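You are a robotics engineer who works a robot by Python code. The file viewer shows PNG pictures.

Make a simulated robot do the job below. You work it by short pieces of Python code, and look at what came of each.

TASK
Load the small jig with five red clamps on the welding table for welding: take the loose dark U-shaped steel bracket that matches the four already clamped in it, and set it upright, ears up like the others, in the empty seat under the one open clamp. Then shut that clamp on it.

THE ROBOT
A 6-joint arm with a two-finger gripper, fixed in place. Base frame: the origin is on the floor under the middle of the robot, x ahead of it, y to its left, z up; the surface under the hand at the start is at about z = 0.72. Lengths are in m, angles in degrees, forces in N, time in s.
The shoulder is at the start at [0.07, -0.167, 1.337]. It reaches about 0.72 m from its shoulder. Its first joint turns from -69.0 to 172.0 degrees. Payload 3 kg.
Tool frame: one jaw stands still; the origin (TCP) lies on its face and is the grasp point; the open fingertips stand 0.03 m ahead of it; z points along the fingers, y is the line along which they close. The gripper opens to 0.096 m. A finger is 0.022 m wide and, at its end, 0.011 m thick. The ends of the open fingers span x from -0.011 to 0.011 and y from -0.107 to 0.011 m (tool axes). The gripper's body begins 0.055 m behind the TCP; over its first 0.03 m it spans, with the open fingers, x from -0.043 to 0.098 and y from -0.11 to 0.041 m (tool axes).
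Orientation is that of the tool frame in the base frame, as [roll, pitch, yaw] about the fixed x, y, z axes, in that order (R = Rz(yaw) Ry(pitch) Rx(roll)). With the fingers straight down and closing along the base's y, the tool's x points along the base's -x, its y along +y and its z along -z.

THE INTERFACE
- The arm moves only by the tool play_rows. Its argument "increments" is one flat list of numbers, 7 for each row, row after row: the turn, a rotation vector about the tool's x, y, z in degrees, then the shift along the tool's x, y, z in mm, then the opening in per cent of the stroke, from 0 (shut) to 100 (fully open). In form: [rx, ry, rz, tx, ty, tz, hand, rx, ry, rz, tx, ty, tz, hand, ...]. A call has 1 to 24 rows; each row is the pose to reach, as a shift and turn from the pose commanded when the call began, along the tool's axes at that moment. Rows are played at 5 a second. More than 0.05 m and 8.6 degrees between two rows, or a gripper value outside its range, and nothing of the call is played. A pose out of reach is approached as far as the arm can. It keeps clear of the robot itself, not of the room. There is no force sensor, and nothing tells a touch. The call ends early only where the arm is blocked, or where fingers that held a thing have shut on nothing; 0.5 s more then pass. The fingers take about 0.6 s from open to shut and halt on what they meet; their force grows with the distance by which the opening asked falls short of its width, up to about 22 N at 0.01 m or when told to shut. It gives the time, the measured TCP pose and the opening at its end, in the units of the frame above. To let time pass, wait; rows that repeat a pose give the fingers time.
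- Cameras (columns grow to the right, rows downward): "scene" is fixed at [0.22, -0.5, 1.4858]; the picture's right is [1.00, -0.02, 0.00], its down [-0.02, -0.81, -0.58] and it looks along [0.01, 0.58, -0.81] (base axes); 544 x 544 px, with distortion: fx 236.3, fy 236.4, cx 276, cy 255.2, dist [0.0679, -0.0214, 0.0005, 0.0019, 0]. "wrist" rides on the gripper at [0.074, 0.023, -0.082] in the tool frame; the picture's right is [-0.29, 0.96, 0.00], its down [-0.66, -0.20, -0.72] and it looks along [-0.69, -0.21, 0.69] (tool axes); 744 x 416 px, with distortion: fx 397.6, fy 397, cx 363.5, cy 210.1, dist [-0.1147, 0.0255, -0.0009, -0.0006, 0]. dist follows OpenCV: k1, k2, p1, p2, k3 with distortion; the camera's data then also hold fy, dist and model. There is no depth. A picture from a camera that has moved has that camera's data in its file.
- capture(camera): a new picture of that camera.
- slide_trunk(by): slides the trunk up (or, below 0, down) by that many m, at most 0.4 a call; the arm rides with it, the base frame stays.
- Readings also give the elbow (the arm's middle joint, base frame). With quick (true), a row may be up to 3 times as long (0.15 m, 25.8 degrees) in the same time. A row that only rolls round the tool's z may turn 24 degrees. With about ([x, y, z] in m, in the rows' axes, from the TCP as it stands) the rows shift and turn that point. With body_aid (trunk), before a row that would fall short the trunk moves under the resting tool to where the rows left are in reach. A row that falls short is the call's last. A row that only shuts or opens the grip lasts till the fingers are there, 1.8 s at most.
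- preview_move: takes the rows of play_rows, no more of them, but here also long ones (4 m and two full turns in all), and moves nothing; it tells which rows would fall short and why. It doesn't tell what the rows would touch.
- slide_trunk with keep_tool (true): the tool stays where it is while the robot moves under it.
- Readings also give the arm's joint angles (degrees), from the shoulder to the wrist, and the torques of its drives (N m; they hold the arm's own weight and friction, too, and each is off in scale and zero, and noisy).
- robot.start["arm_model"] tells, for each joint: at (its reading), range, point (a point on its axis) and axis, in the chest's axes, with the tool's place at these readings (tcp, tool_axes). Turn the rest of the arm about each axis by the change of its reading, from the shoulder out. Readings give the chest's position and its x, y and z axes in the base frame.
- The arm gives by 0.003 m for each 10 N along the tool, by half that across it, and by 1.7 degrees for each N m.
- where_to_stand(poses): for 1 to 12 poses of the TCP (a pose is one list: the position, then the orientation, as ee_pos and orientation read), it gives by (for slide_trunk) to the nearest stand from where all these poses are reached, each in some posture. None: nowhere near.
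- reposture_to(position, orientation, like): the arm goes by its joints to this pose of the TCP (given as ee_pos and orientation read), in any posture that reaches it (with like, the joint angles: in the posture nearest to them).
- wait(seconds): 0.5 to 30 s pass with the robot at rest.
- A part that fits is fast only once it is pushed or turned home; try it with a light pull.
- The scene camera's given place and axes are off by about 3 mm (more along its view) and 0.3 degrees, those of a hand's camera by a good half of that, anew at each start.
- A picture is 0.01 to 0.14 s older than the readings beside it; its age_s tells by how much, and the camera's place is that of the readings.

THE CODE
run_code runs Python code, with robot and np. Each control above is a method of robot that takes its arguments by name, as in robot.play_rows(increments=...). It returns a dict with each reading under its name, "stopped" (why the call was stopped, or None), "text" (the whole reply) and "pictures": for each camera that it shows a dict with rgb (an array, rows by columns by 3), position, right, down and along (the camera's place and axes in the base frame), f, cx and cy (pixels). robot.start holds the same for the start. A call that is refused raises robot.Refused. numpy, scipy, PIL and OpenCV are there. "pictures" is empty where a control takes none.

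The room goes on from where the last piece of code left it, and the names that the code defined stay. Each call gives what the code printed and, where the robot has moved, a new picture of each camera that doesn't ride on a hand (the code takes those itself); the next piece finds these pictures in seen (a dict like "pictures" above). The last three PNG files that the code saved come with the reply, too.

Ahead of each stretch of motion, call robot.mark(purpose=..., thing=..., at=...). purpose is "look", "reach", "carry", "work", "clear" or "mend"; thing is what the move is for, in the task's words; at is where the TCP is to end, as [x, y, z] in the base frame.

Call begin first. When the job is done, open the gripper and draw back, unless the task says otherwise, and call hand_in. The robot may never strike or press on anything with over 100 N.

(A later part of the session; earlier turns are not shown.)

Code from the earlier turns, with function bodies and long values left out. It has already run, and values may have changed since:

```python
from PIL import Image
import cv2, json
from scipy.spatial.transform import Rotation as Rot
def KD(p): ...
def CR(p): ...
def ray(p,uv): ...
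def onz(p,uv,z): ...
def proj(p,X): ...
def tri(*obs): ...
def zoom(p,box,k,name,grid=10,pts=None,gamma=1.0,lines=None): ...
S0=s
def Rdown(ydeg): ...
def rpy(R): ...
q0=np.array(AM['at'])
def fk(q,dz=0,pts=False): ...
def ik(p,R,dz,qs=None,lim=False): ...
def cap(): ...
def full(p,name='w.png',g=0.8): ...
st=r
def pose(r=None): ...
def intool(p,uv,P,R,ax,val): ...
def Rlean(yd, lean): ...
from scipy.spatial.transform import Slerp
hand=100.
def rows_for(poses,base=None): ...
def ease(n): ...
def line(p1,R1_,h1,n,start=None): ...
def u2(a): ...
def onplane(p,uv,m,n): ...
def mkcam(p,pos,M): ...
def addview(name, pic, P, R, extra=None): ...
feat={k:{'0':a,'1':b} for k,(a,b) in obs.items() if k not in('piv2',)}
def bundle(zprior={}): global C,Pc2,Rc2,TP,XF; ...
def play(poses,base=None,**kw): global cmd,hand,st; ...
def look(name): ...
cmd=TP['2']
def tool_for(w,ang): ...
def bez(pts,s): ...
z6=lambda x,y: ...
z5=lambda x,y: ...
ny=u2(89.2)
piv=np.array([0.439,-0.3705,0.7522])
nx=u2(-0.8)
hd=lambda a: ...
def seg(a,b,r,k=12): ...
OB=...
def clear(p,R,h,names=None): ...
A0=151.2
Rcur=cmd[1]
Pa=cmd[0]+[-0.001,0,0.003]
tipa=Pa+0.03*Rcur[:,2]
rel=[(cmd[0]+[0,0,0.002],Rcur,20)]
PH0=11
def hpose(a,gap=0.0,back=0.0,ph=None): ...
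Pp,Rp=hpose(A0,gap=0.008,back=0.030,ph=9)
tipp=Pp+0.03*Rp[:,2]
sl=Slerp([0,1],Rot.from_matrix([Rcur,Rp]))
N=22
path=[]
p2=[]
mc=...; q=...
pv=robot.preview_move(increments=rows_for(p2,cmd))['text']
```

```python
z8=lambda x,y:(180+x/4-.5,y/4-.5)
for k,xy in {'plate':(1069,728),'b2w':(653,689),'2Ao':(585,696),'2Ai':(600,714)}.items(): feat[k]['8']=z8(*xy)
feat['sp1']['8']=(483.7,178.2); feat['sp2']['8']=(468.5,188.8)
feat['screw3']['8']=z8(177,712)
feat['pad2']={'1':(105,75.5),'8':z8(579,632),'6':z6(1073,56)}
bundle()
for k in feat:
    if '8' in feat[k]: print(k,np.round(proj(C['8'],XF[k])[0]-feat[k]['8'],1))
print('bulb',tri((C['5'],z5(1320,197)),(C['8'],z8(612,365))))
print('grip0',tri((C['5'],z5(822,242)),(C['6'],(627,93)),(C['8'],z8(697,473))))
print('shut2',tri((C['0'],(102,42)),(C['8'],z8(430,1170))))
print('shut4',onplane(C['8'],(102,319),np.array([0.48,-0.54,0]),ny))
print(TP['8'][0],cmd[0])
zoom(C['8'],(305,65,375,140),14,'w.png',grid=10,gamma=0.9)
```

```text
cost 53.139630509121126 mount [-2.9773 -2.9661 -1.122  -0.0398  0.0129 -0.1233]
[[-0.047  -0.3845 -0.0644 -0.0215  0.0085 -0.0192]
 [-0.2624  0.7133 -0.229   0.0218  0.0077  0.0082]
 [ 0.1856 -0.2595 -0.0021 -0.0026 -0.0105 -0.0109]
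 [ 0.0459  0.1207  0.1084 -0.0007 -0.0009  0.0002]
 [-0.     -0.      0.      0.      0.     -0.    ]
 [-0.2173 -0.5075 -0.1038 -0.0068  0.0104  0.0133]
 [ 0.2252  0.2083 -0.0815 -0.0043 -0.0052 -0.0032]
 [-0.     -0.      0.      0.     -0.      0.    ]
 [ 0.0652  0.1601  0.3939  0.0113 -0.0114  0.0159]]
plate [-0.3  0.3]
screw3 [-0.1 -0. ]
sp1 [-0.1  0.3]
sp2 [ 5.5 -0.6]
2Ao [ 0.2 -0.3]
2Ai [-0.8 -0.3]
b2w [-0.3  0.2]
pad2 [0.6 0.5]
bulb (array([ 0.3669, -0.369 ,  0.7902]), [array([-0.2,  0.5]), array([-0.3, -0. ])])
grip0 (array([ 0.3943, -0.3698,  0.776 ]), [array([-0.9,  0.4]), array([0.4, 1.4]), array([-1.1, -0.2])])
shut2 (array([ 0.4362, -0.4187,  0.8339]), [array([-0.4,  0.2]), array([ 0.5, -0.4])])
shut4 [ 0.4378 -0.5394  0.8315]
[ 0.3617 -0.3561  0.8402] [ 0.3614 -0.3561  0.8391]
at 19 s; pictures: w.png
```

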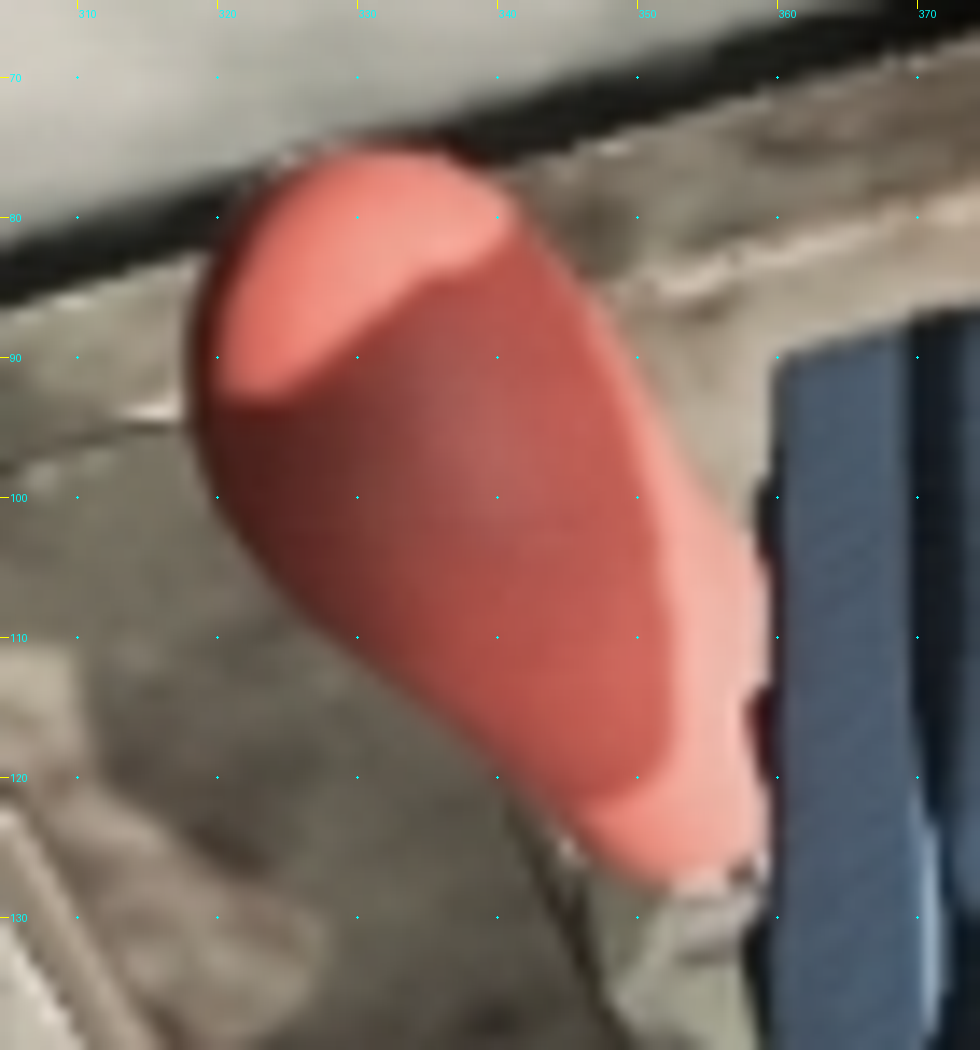

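```python
feat['sp2'].pop('8')
A0=152.2; piv=np.array([0.439,-0.3700,0.7522])
Ph_,Rh_=hpose(A0)
path=line(Ph_,Rh_,22,6,start=(cmd[0],cmd[1],hand))
print([clear(*x,['handle','arm']) for x in path])
path+=[(Ph_,Rh_,0)]
robot.mark(purpose='reach',thing='red handle of the open clamp',at=[float(x) for x in Ph_])
play(path)
c9=look('9'); full(c9,'f.png')
```

```text
[{'handle': 14, 'arm': 16, 'zmin': 0.806}, {'handle': 9, 'arm': 16, 'zmin': 0.8}, {'handle': 4, 'arm': 15, 'zmin': 0.792}, {'handle': 2, 'arm': 14, 'zmin': 0.784}, {'handle': 1, 'arm': 14, 'zmin': 0.779}, {'handle': 0, 'arm': 14, 'zmin': 0.777}]
stopped None pos [ 0.3658 -0.3653  0.8074] tip [ 0.3715 -0.3654  0.778 ] w 0.0094 err mm [ 1.1 -1.6 -0.8] deg [ 0.  0. -0.]
[-11.1, 39.5, 0.0, 106.0, 36.4, -80.5, 11.0] [6.21, 6.73, 1.69, 5.72, -0.91, 0.15, 0.19] 20.8
at 21 s; pictures: scene, f.png
```

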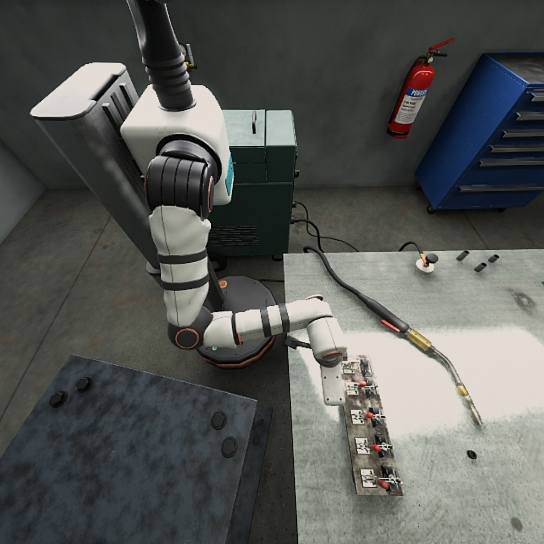

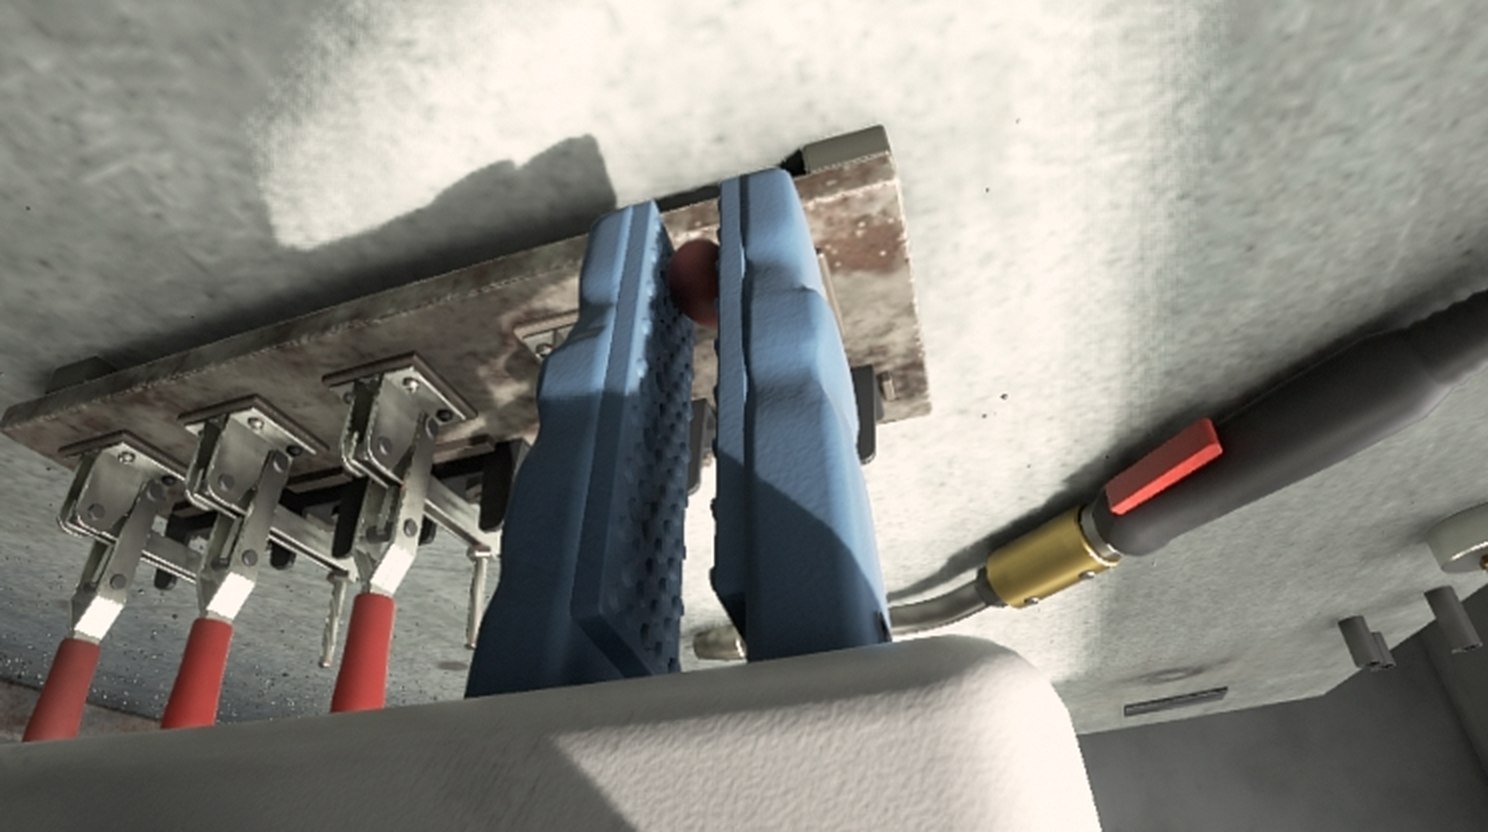

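```python
A1=90.0
path=[(*hpose(A0+(A1-A0)*s_,gap=-0.0005*min(1,4*s_)),0) for s_ in ease(15)]
pv=robot.preview_move(increments=rows_for(path,cmd))['text']; print(pv)
if 'every row' in pv:
    robot.mark(purpose='work',thing='shut the open clamp on the bracket',at=[float(x) for x in path[-1][0]])
    play(path)
    c10=look('10'); full(c10,'f.png')
    zoom(c10,(180,0,480,230),5,'w.png',grid=20,gamma=0.8,pts=proj(c10,[piv+r_*hd(91.5) for r_ in(0,0.032,0.051,0.0815,0.089)]+[XF[k] for k in('pad','scrB','plate','b2w','sp1','sp2top')]))
```

```text
every row is in reach
stopped None pos [ 0.4405 -0.3656  0.8499] tip [ 0.4367 -0.3655  0.8201] w 0.0094 err mm [-0.9 -0.4 -1.2] deg [ 0.    0.28 -0.3 ]
[29.6, 21.9, 0.0, 70.1, 18.3, -108.2, -6.6] [16.61, 5.08, 1.73, 7.01, -0.82, 0.96, 0.18] 24.2
at 24 s; pictures: scene, f.png, w.png
```

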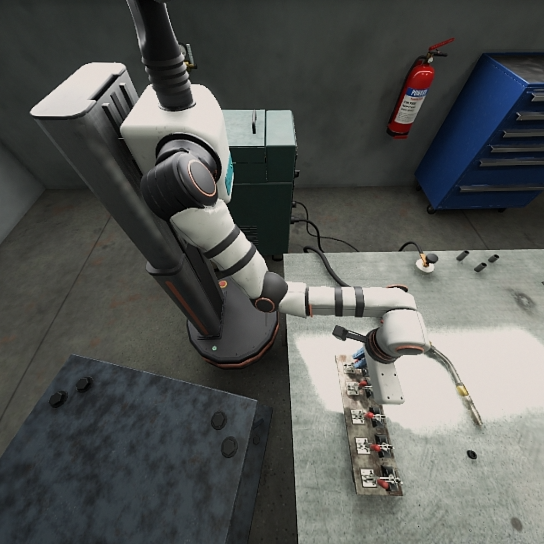

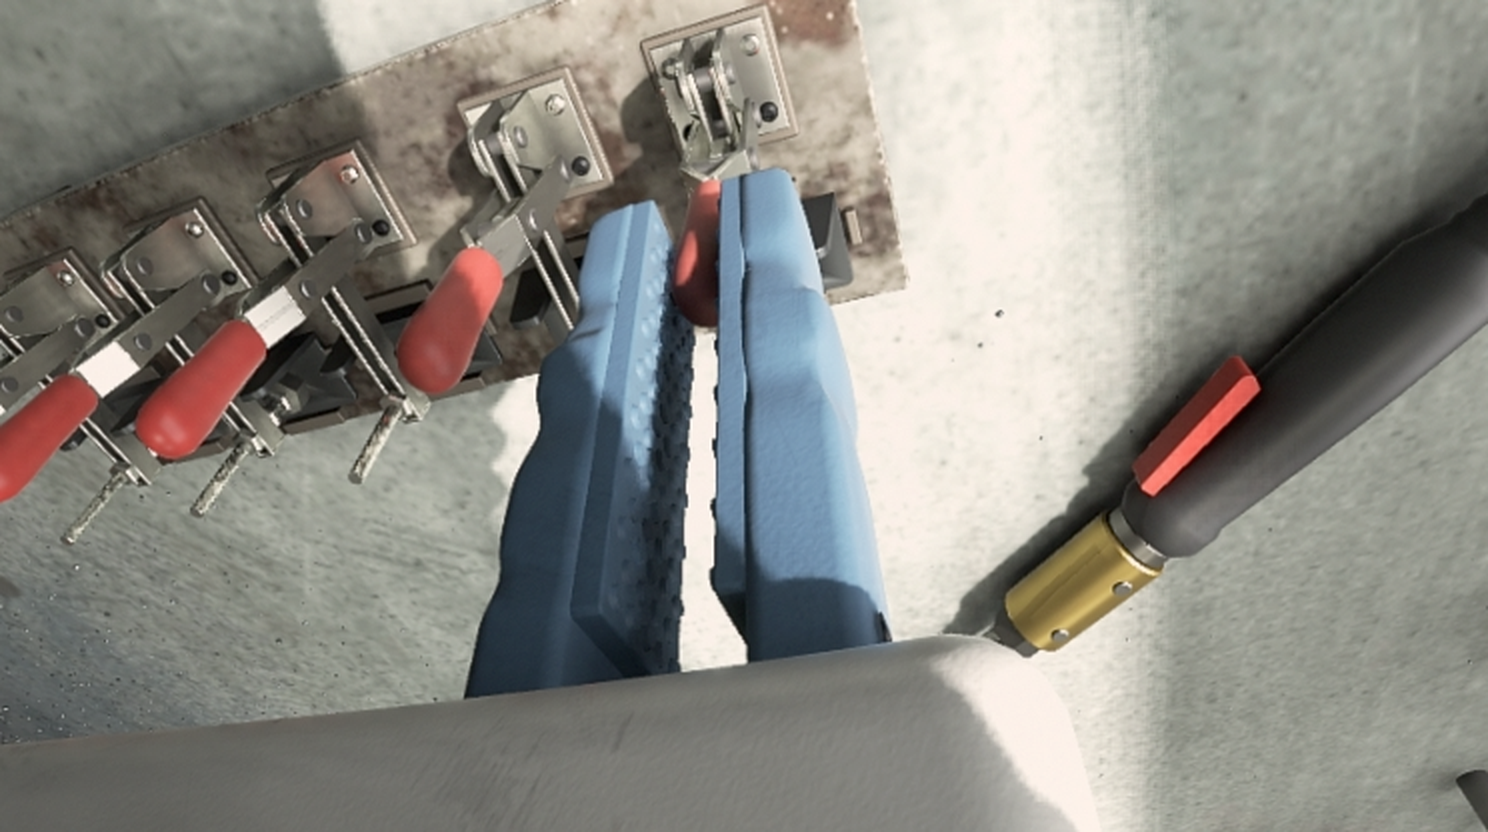

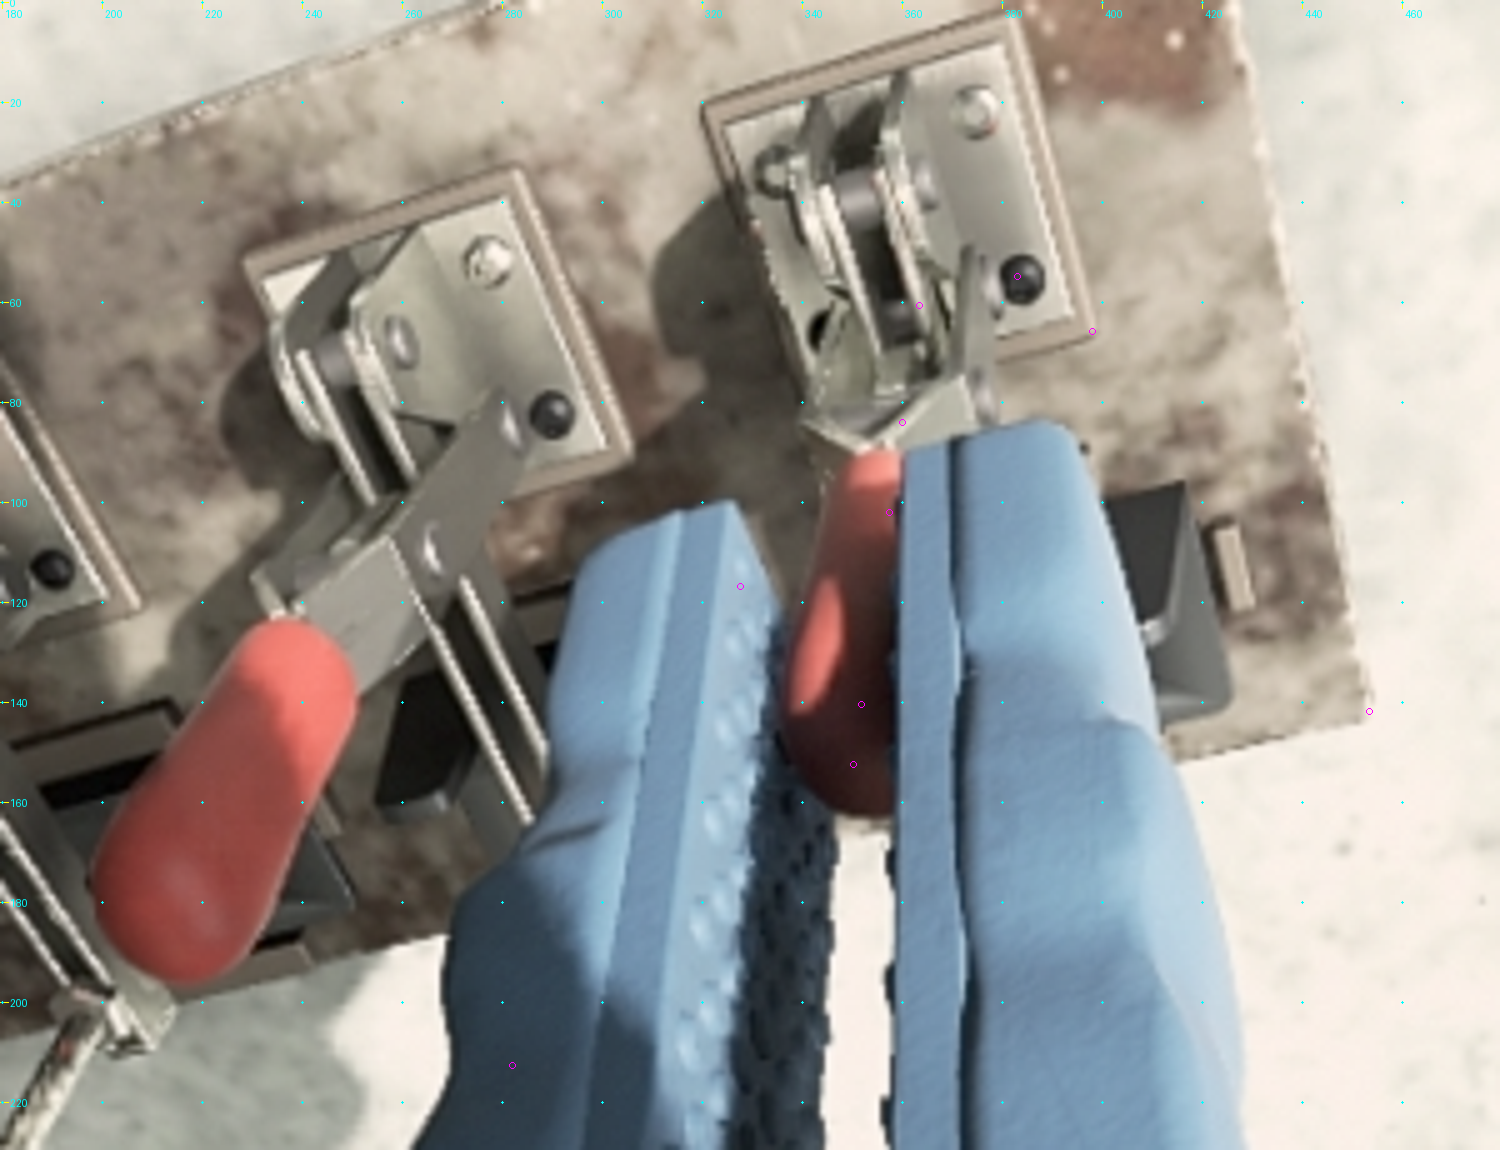

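```python
def redmask(c):
    a=cv2.resize(c['rgb'],None,fx=4,fy=4,interpolation=cv2.INTER_CUBIC).astype(float)
    return (a[...,0]>1.35*a[...,1])&(a[...,0]>1.3*a[...,2])&(a[...,0]-a[...,1]>12)
def angs(c,minarea=3000):
    m=redmask(c); n_,lab,stt,cen=cv2.connectedComponentsWithStats(m.astype(np.uint8))
    for i in range(1,n_):
        if stt[i,4]<minarea: continue
        ct=max(cv2.findContours((lab==i).astype(np.uint8),cv2.RETR_EXTERNAL,cv2.CHAIN_APPROX_NONE)[0],key=len)[:,0]
        D=np.array([ray(c,((u+.5)/4-.5,(v+.5)/4-.5))[1] for u,v in ct]); th=np.degrees(np.arctan2(D@nx,-D[:,2]))
        print(np.round(cen[i]/4),'view angle min/max',round(th.min(),2),round(th.max(),2))
angs(c10)
o=c10['position']
for a in [88,90,92,94,96]:
    f=lambda X:np.degrees(np.arctan2((X-o)@nx,o[2]-X[2]))
    print(a,round(f(piv+0.051*hd(a)+0.006*hd(a+90)),2),round(f(piv+0.086*hd(a)-0.005*hd(a+90)),2))
zoom(seen['scene'],(325,335,405,415),12,'a.png')
```

```text
[349. 126.] view angle min/max 20.39 30.59
[225. 161.] view angle min/max 20.11 30.68
[100. 196.] view angle min/max 19.91 30.58
[598. 214.] view angle min/max 40.45 48.96
[ 21. 215.] view angle min/max 19.85 30.23
88 21.24 32.39
90 20.57 31.26
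92 19.89 30.07
94 19.21 28.81
96 18.52 27.51
at 24 s; pictures: a.png
```

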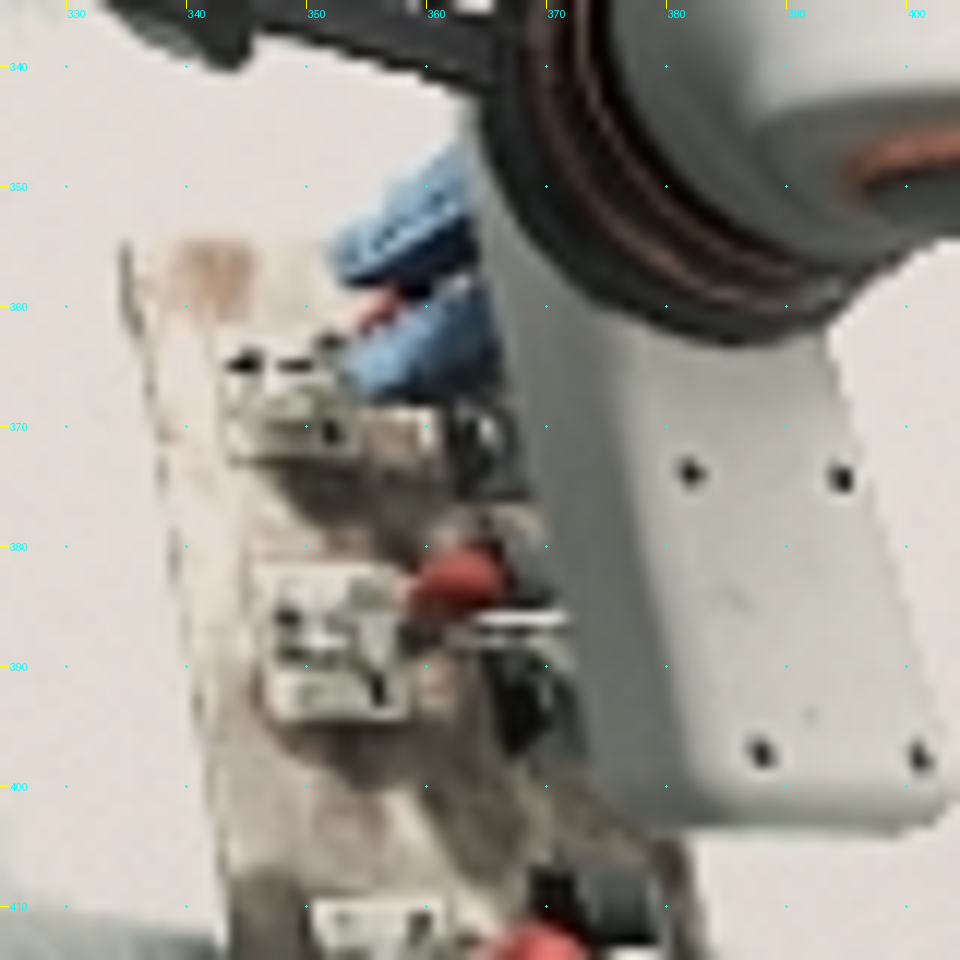

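```python
OB['handle']=np.array(seg(piv,piv+0.085*hd(91),0.0056,25)); OB['arm']=np.array(seg([0.484,-0.371,0.75],[0.484,-0.371,0.797],0.004))
Pr,Rr=cmd; Pr=Pr+[-0.001,0.001,0]
tr=Pr+0.03*Rr[:,2]; Re=Rlean(89.2,-6); te=np.array([0.435,-0.275,0.868])
sl=Slerp([0,1],Rot.from_matrix([Rr,Re])); path=[(Pr,Rr,24),(Pr+[0,0.003,0.001],Rr,24)]; t0=tr+[0,0.003,0.001]
q=np.array(st['joint angles'])
for s_ in ease(10):
    R=sl(min(1,s_*1.3)).as_matrix(); tip=bez([t0,t0+[-0.003,0.002,0.05],[0.432,-0.36,0.868],te],s_); path.append((tip-0.03*R[:,2],R,24))
    q,_=ik(path[-1][0],R,-0.125,q); print(tip,np.round(q),clear(*path[-1]))
pv=robot.preview_move(increments=rows_for(path,cmd))['text']; print(pv)
if 'every row' in pv:
    robot.mark(purpose='clear',thing='the shut clamp',at=[float(x) for x in path[-1][0]])
    play([(cmd[0],cmd[1],24)]+path[1:])
    c11=look('11'); full(c11,'f.png'); angs(c11)
    zoom(c11,(60,0,340,200),5,'w.png',grid=0,gamma=0.7)
    zoom(seen['scene'],(315,335,415,505),7,'a.png',grid=0)
```

```text
[ 0.4365 -0.361   0.8259] [  28.   22.    0.   73.   19. -109.   -6.] {'others': 17, 'arm': 43, 'handle': 3, 'ears': 56, 'zmin': 0.825}
[ 0.4359 -0.3606  0.8352] [  27.   23.    0.   77.   21. -111.   -5.] {'others': 17, 'arm': 50, 'handle': 4, 'ears': 66, 'zmin': 0.834}
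[ 0.4351 -0.3595  0.8468] [  25.   25.    0.   82.   23. -112.   -3.] {'others': 21, 'arm': 59, 'handle': 8, 'ears': 77, 'zmin': 0.846}
[ 0.4342 -0.3565  0.8571] [  23.   26.    0.   88.   26. -112.   -0.] {'others': 29, 'arm': 68, 'handle': 16, 'ears': 88, 'zmin': 0.857}
[ 0.4336 -0.3492  0.8639] [  20.   27.    0.   94.   28. -112.    3.] {'others': 39, 'arm': 74, 'handle': 21, 'ears': 95, 'zmin': 0.864}
[ 0.4334 -0.336   0.8671] [  17.   27.    0.   99.   28. -111.    5.] {'others': 52, 'arm': 77, 'handle': 25, 'ears': 99, 'zmin': 0.866}
[ 0.4337 -0.3174  0.868 ] [  16.   24.    0.  103.   25. -111.    6.] {'others': 68, 'arm': 80, 'handle': 30, 'ears': 100, 'zmin': 0.867}
[ 0.4343 -0.2971  0.8681] [  16.   19.    0.  104.   20. -113.    6.] {'others': 87, 'arm': 87, 'handle': 43, 'ears': 102, 'zmin': 0.867}
[ 0.4348 -0.2811  0.868 ] [  17.   15.    0.  104.   16. -115.    5.] {'others': 102, 'arm': 95, 'handle': 57, 'ears': 107, 'zmin': 0.867}
[ 0.435 -0.275  0.868] [  17.   13.    0.  104.   14. -115.    4.] {'others': 108, 'arm': 98, 'handle': 62, 'ears': 109, 'zmin': 0.867}
every row is in reach
stopped None pos [ 0.4324 -0.2759  0.8977] tip [ 0.4353 -0.2761  0.8678] w 0.0235 err mm [ 0.5 -0.9 -0.1] deg [-0.19  0.4  -0.22]
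[17.1, 12.4, 0.0, 104.2, 13.1, -115.3, 4.1] [10.68, 3.38, 1.72, 6.16, -0.74, 0.01, 0.23] 27.3
[177. 114.] view angle min/max 24.98 33.76
[ 99. 140.] view angle min/max 24.98 33.52
[449. 150.] view angle min/max 40.71 48.29
[ 22. 167.] view angle min/max 24.92 33.62
[688. 231.] view angle min/max 61.37 63.07
at 27 s; pictures: scene, f.png, w.png, a.png
```

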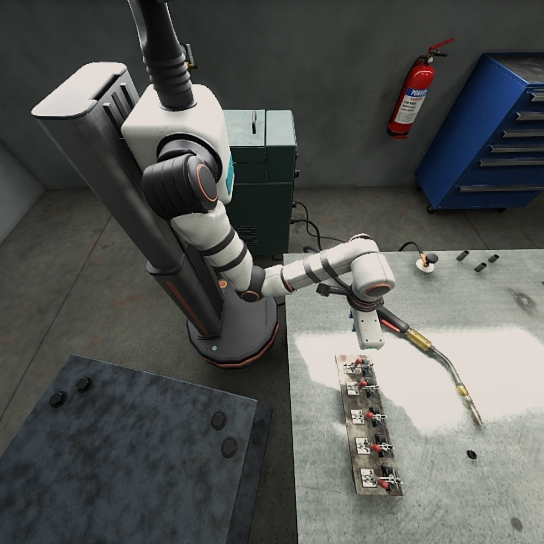

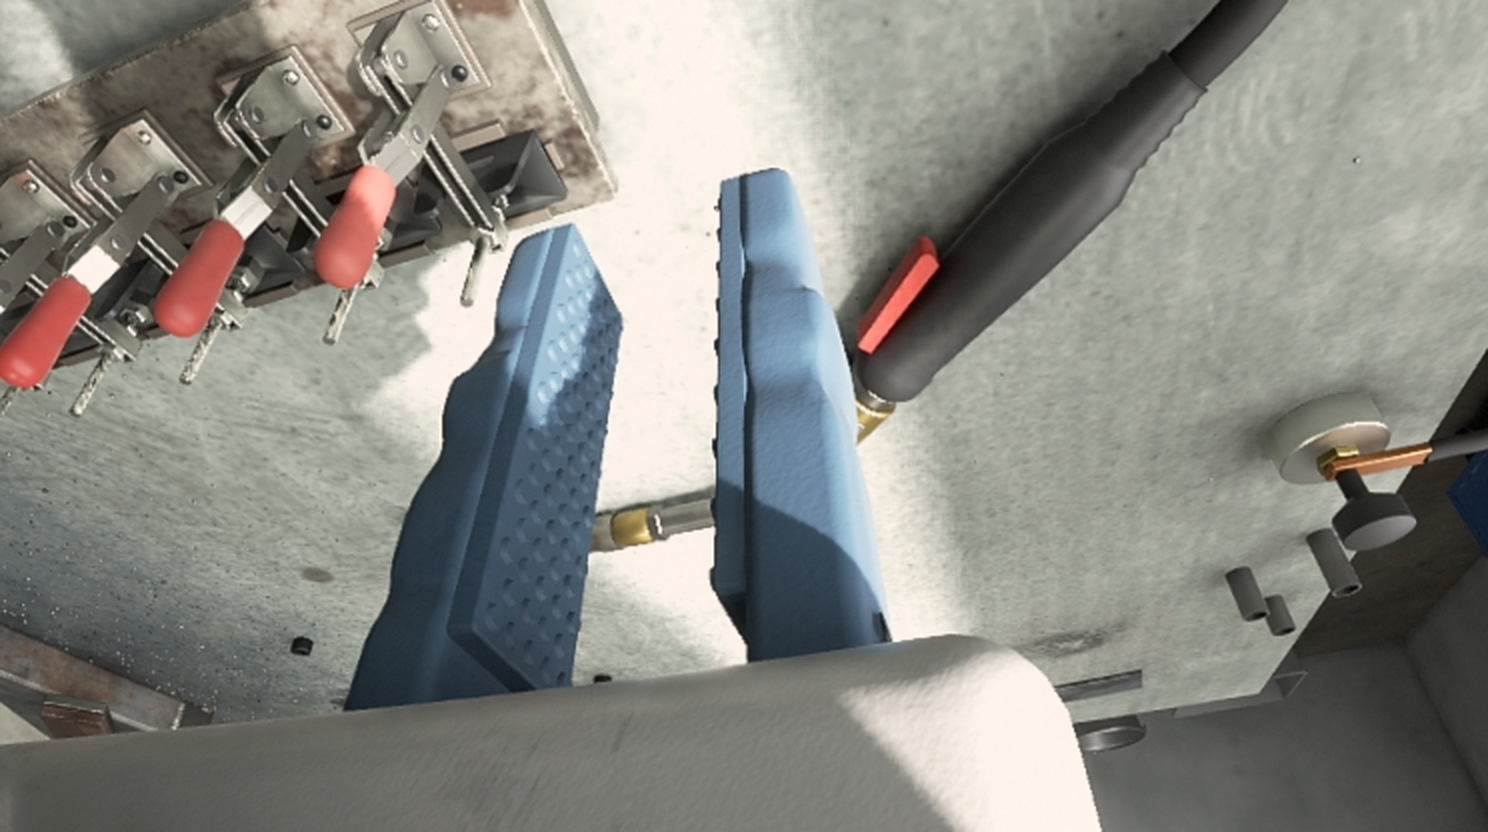

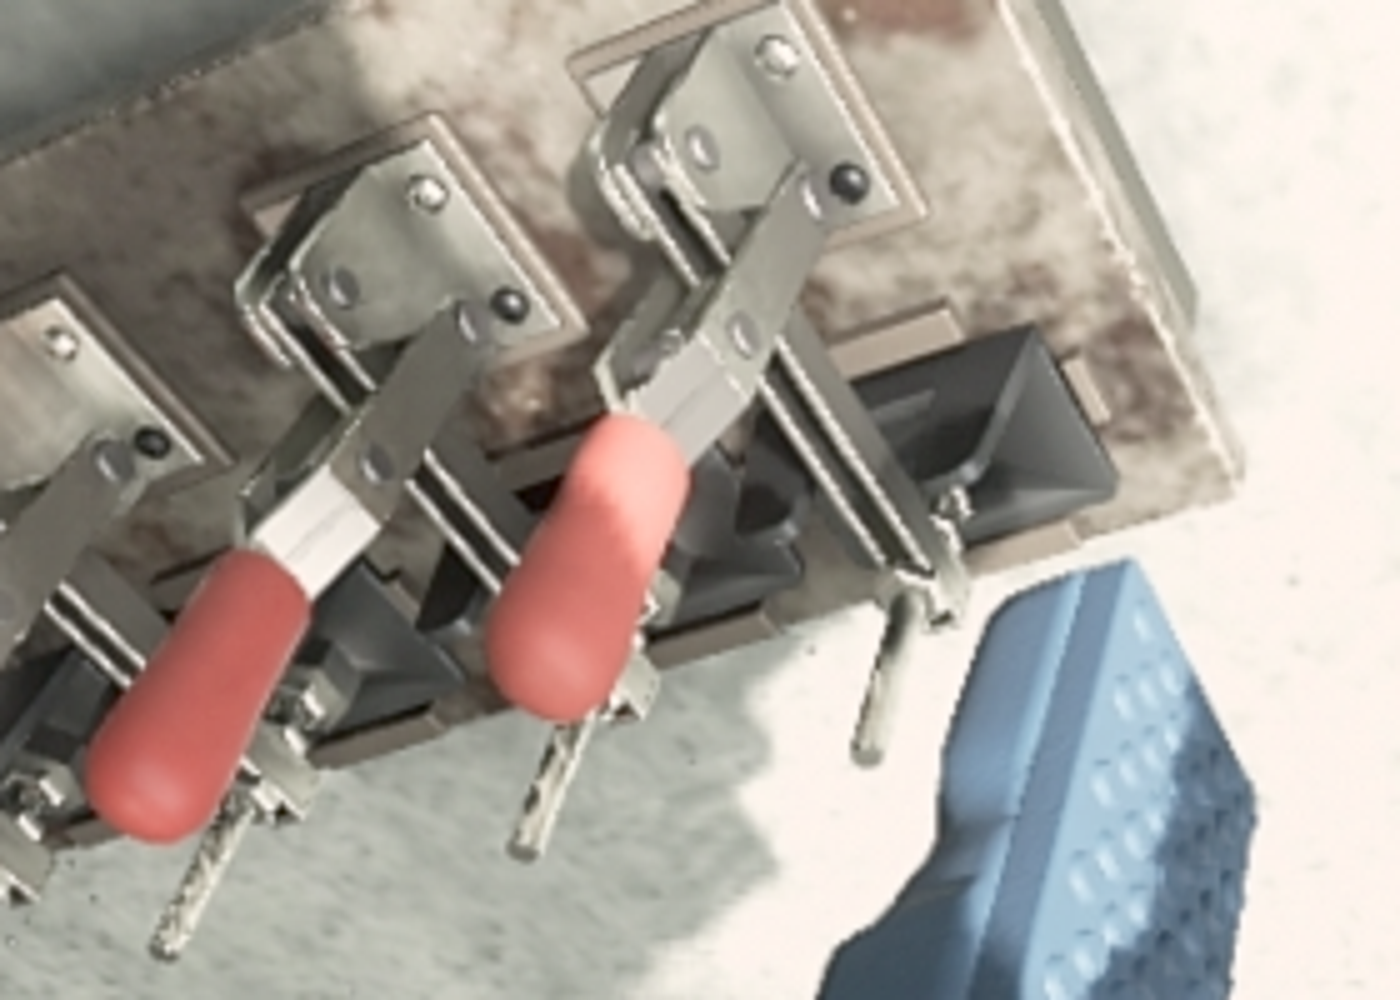

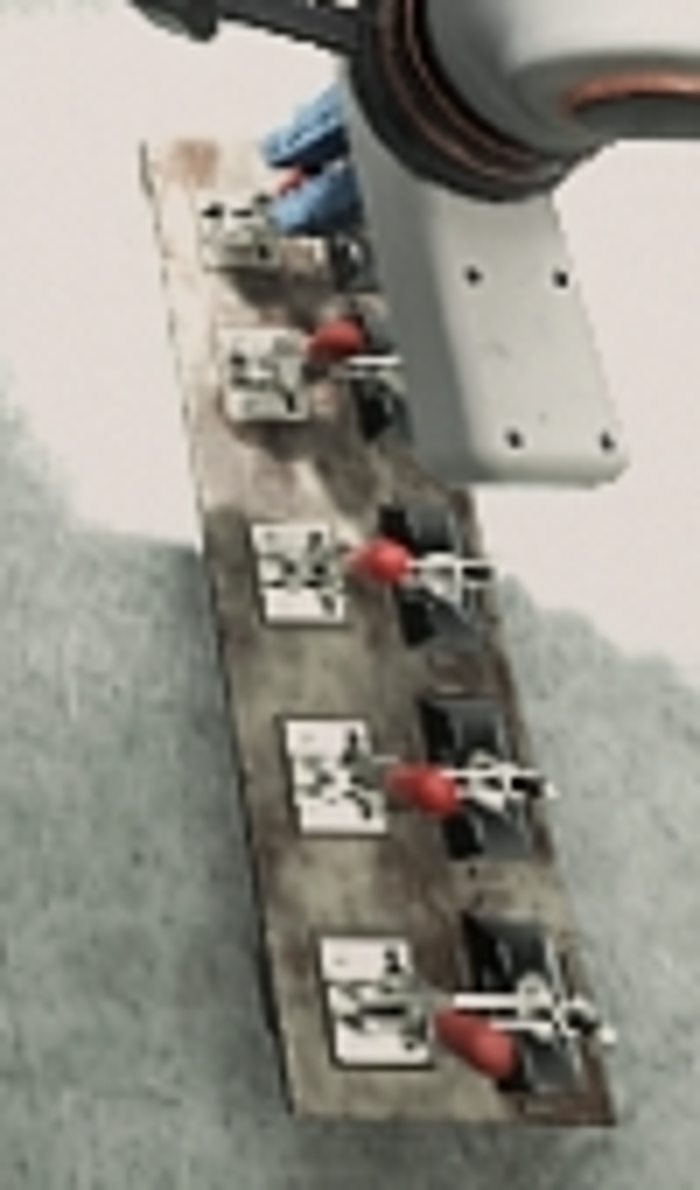

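```python
Sf=robot.capture(camera='scene')['pictures']['scene']
a=Image.fromarray(S0['rgb']).crop((290,235,520,510)).resize((690,825),Image.LANCZOS); b=Image.fromarray(Sf['rgb']).crop((290,235,520,510)).resize((690,825),Image.LANCZOS)
im=Image.new('RGB',(1380,825)); im.paste(a,(0,0)); im.paste(b,(690,0)); im.save('a.png')
z11=lambda x,y:(60+x/5-.5,y/5-.5)
print('spindle tops',[onplane(c11,z11(*xy),np.array([0.48,y,0]),ny) for xy,y in [((868,752),-0.371),((523,848),-0.4206),((165,947),-0.4836)]])
print('bracket corner',onz(c11,z11(1033,322),0.7416),'neighbour',XF['b2w'],'plate',onz(c11,z11(1238,490),XF['plate'][2]),XF['plate'])
```

```text
spindle tops [array([ 0.4828, -0.371 ,  0.8016]), array([ 0.4817, -0.4206,  0.8018]), array([ 0.4818, -0.4836,  0.7991])]
bracket corner [ 0.4689 -0.3507  0.7416] neighbour [ 0.4664 -0.4002  0.7409] plate [ 0.5029 -0.3369  0.7402] [ 0.5023 -0.3365  0.7402]
at 27 s; pictures: a.png
```

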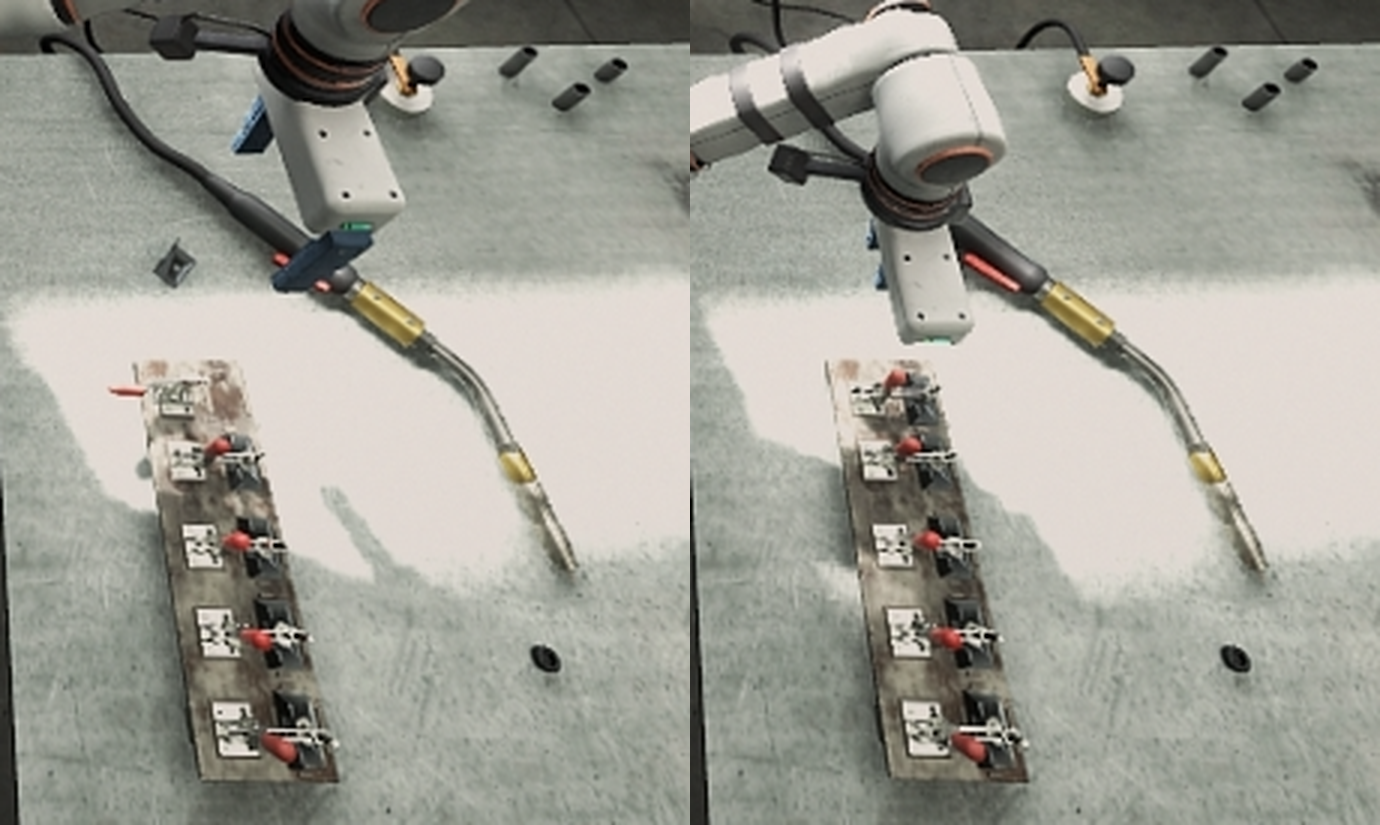

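Request:
hand_in()

```text
Handed in.
```

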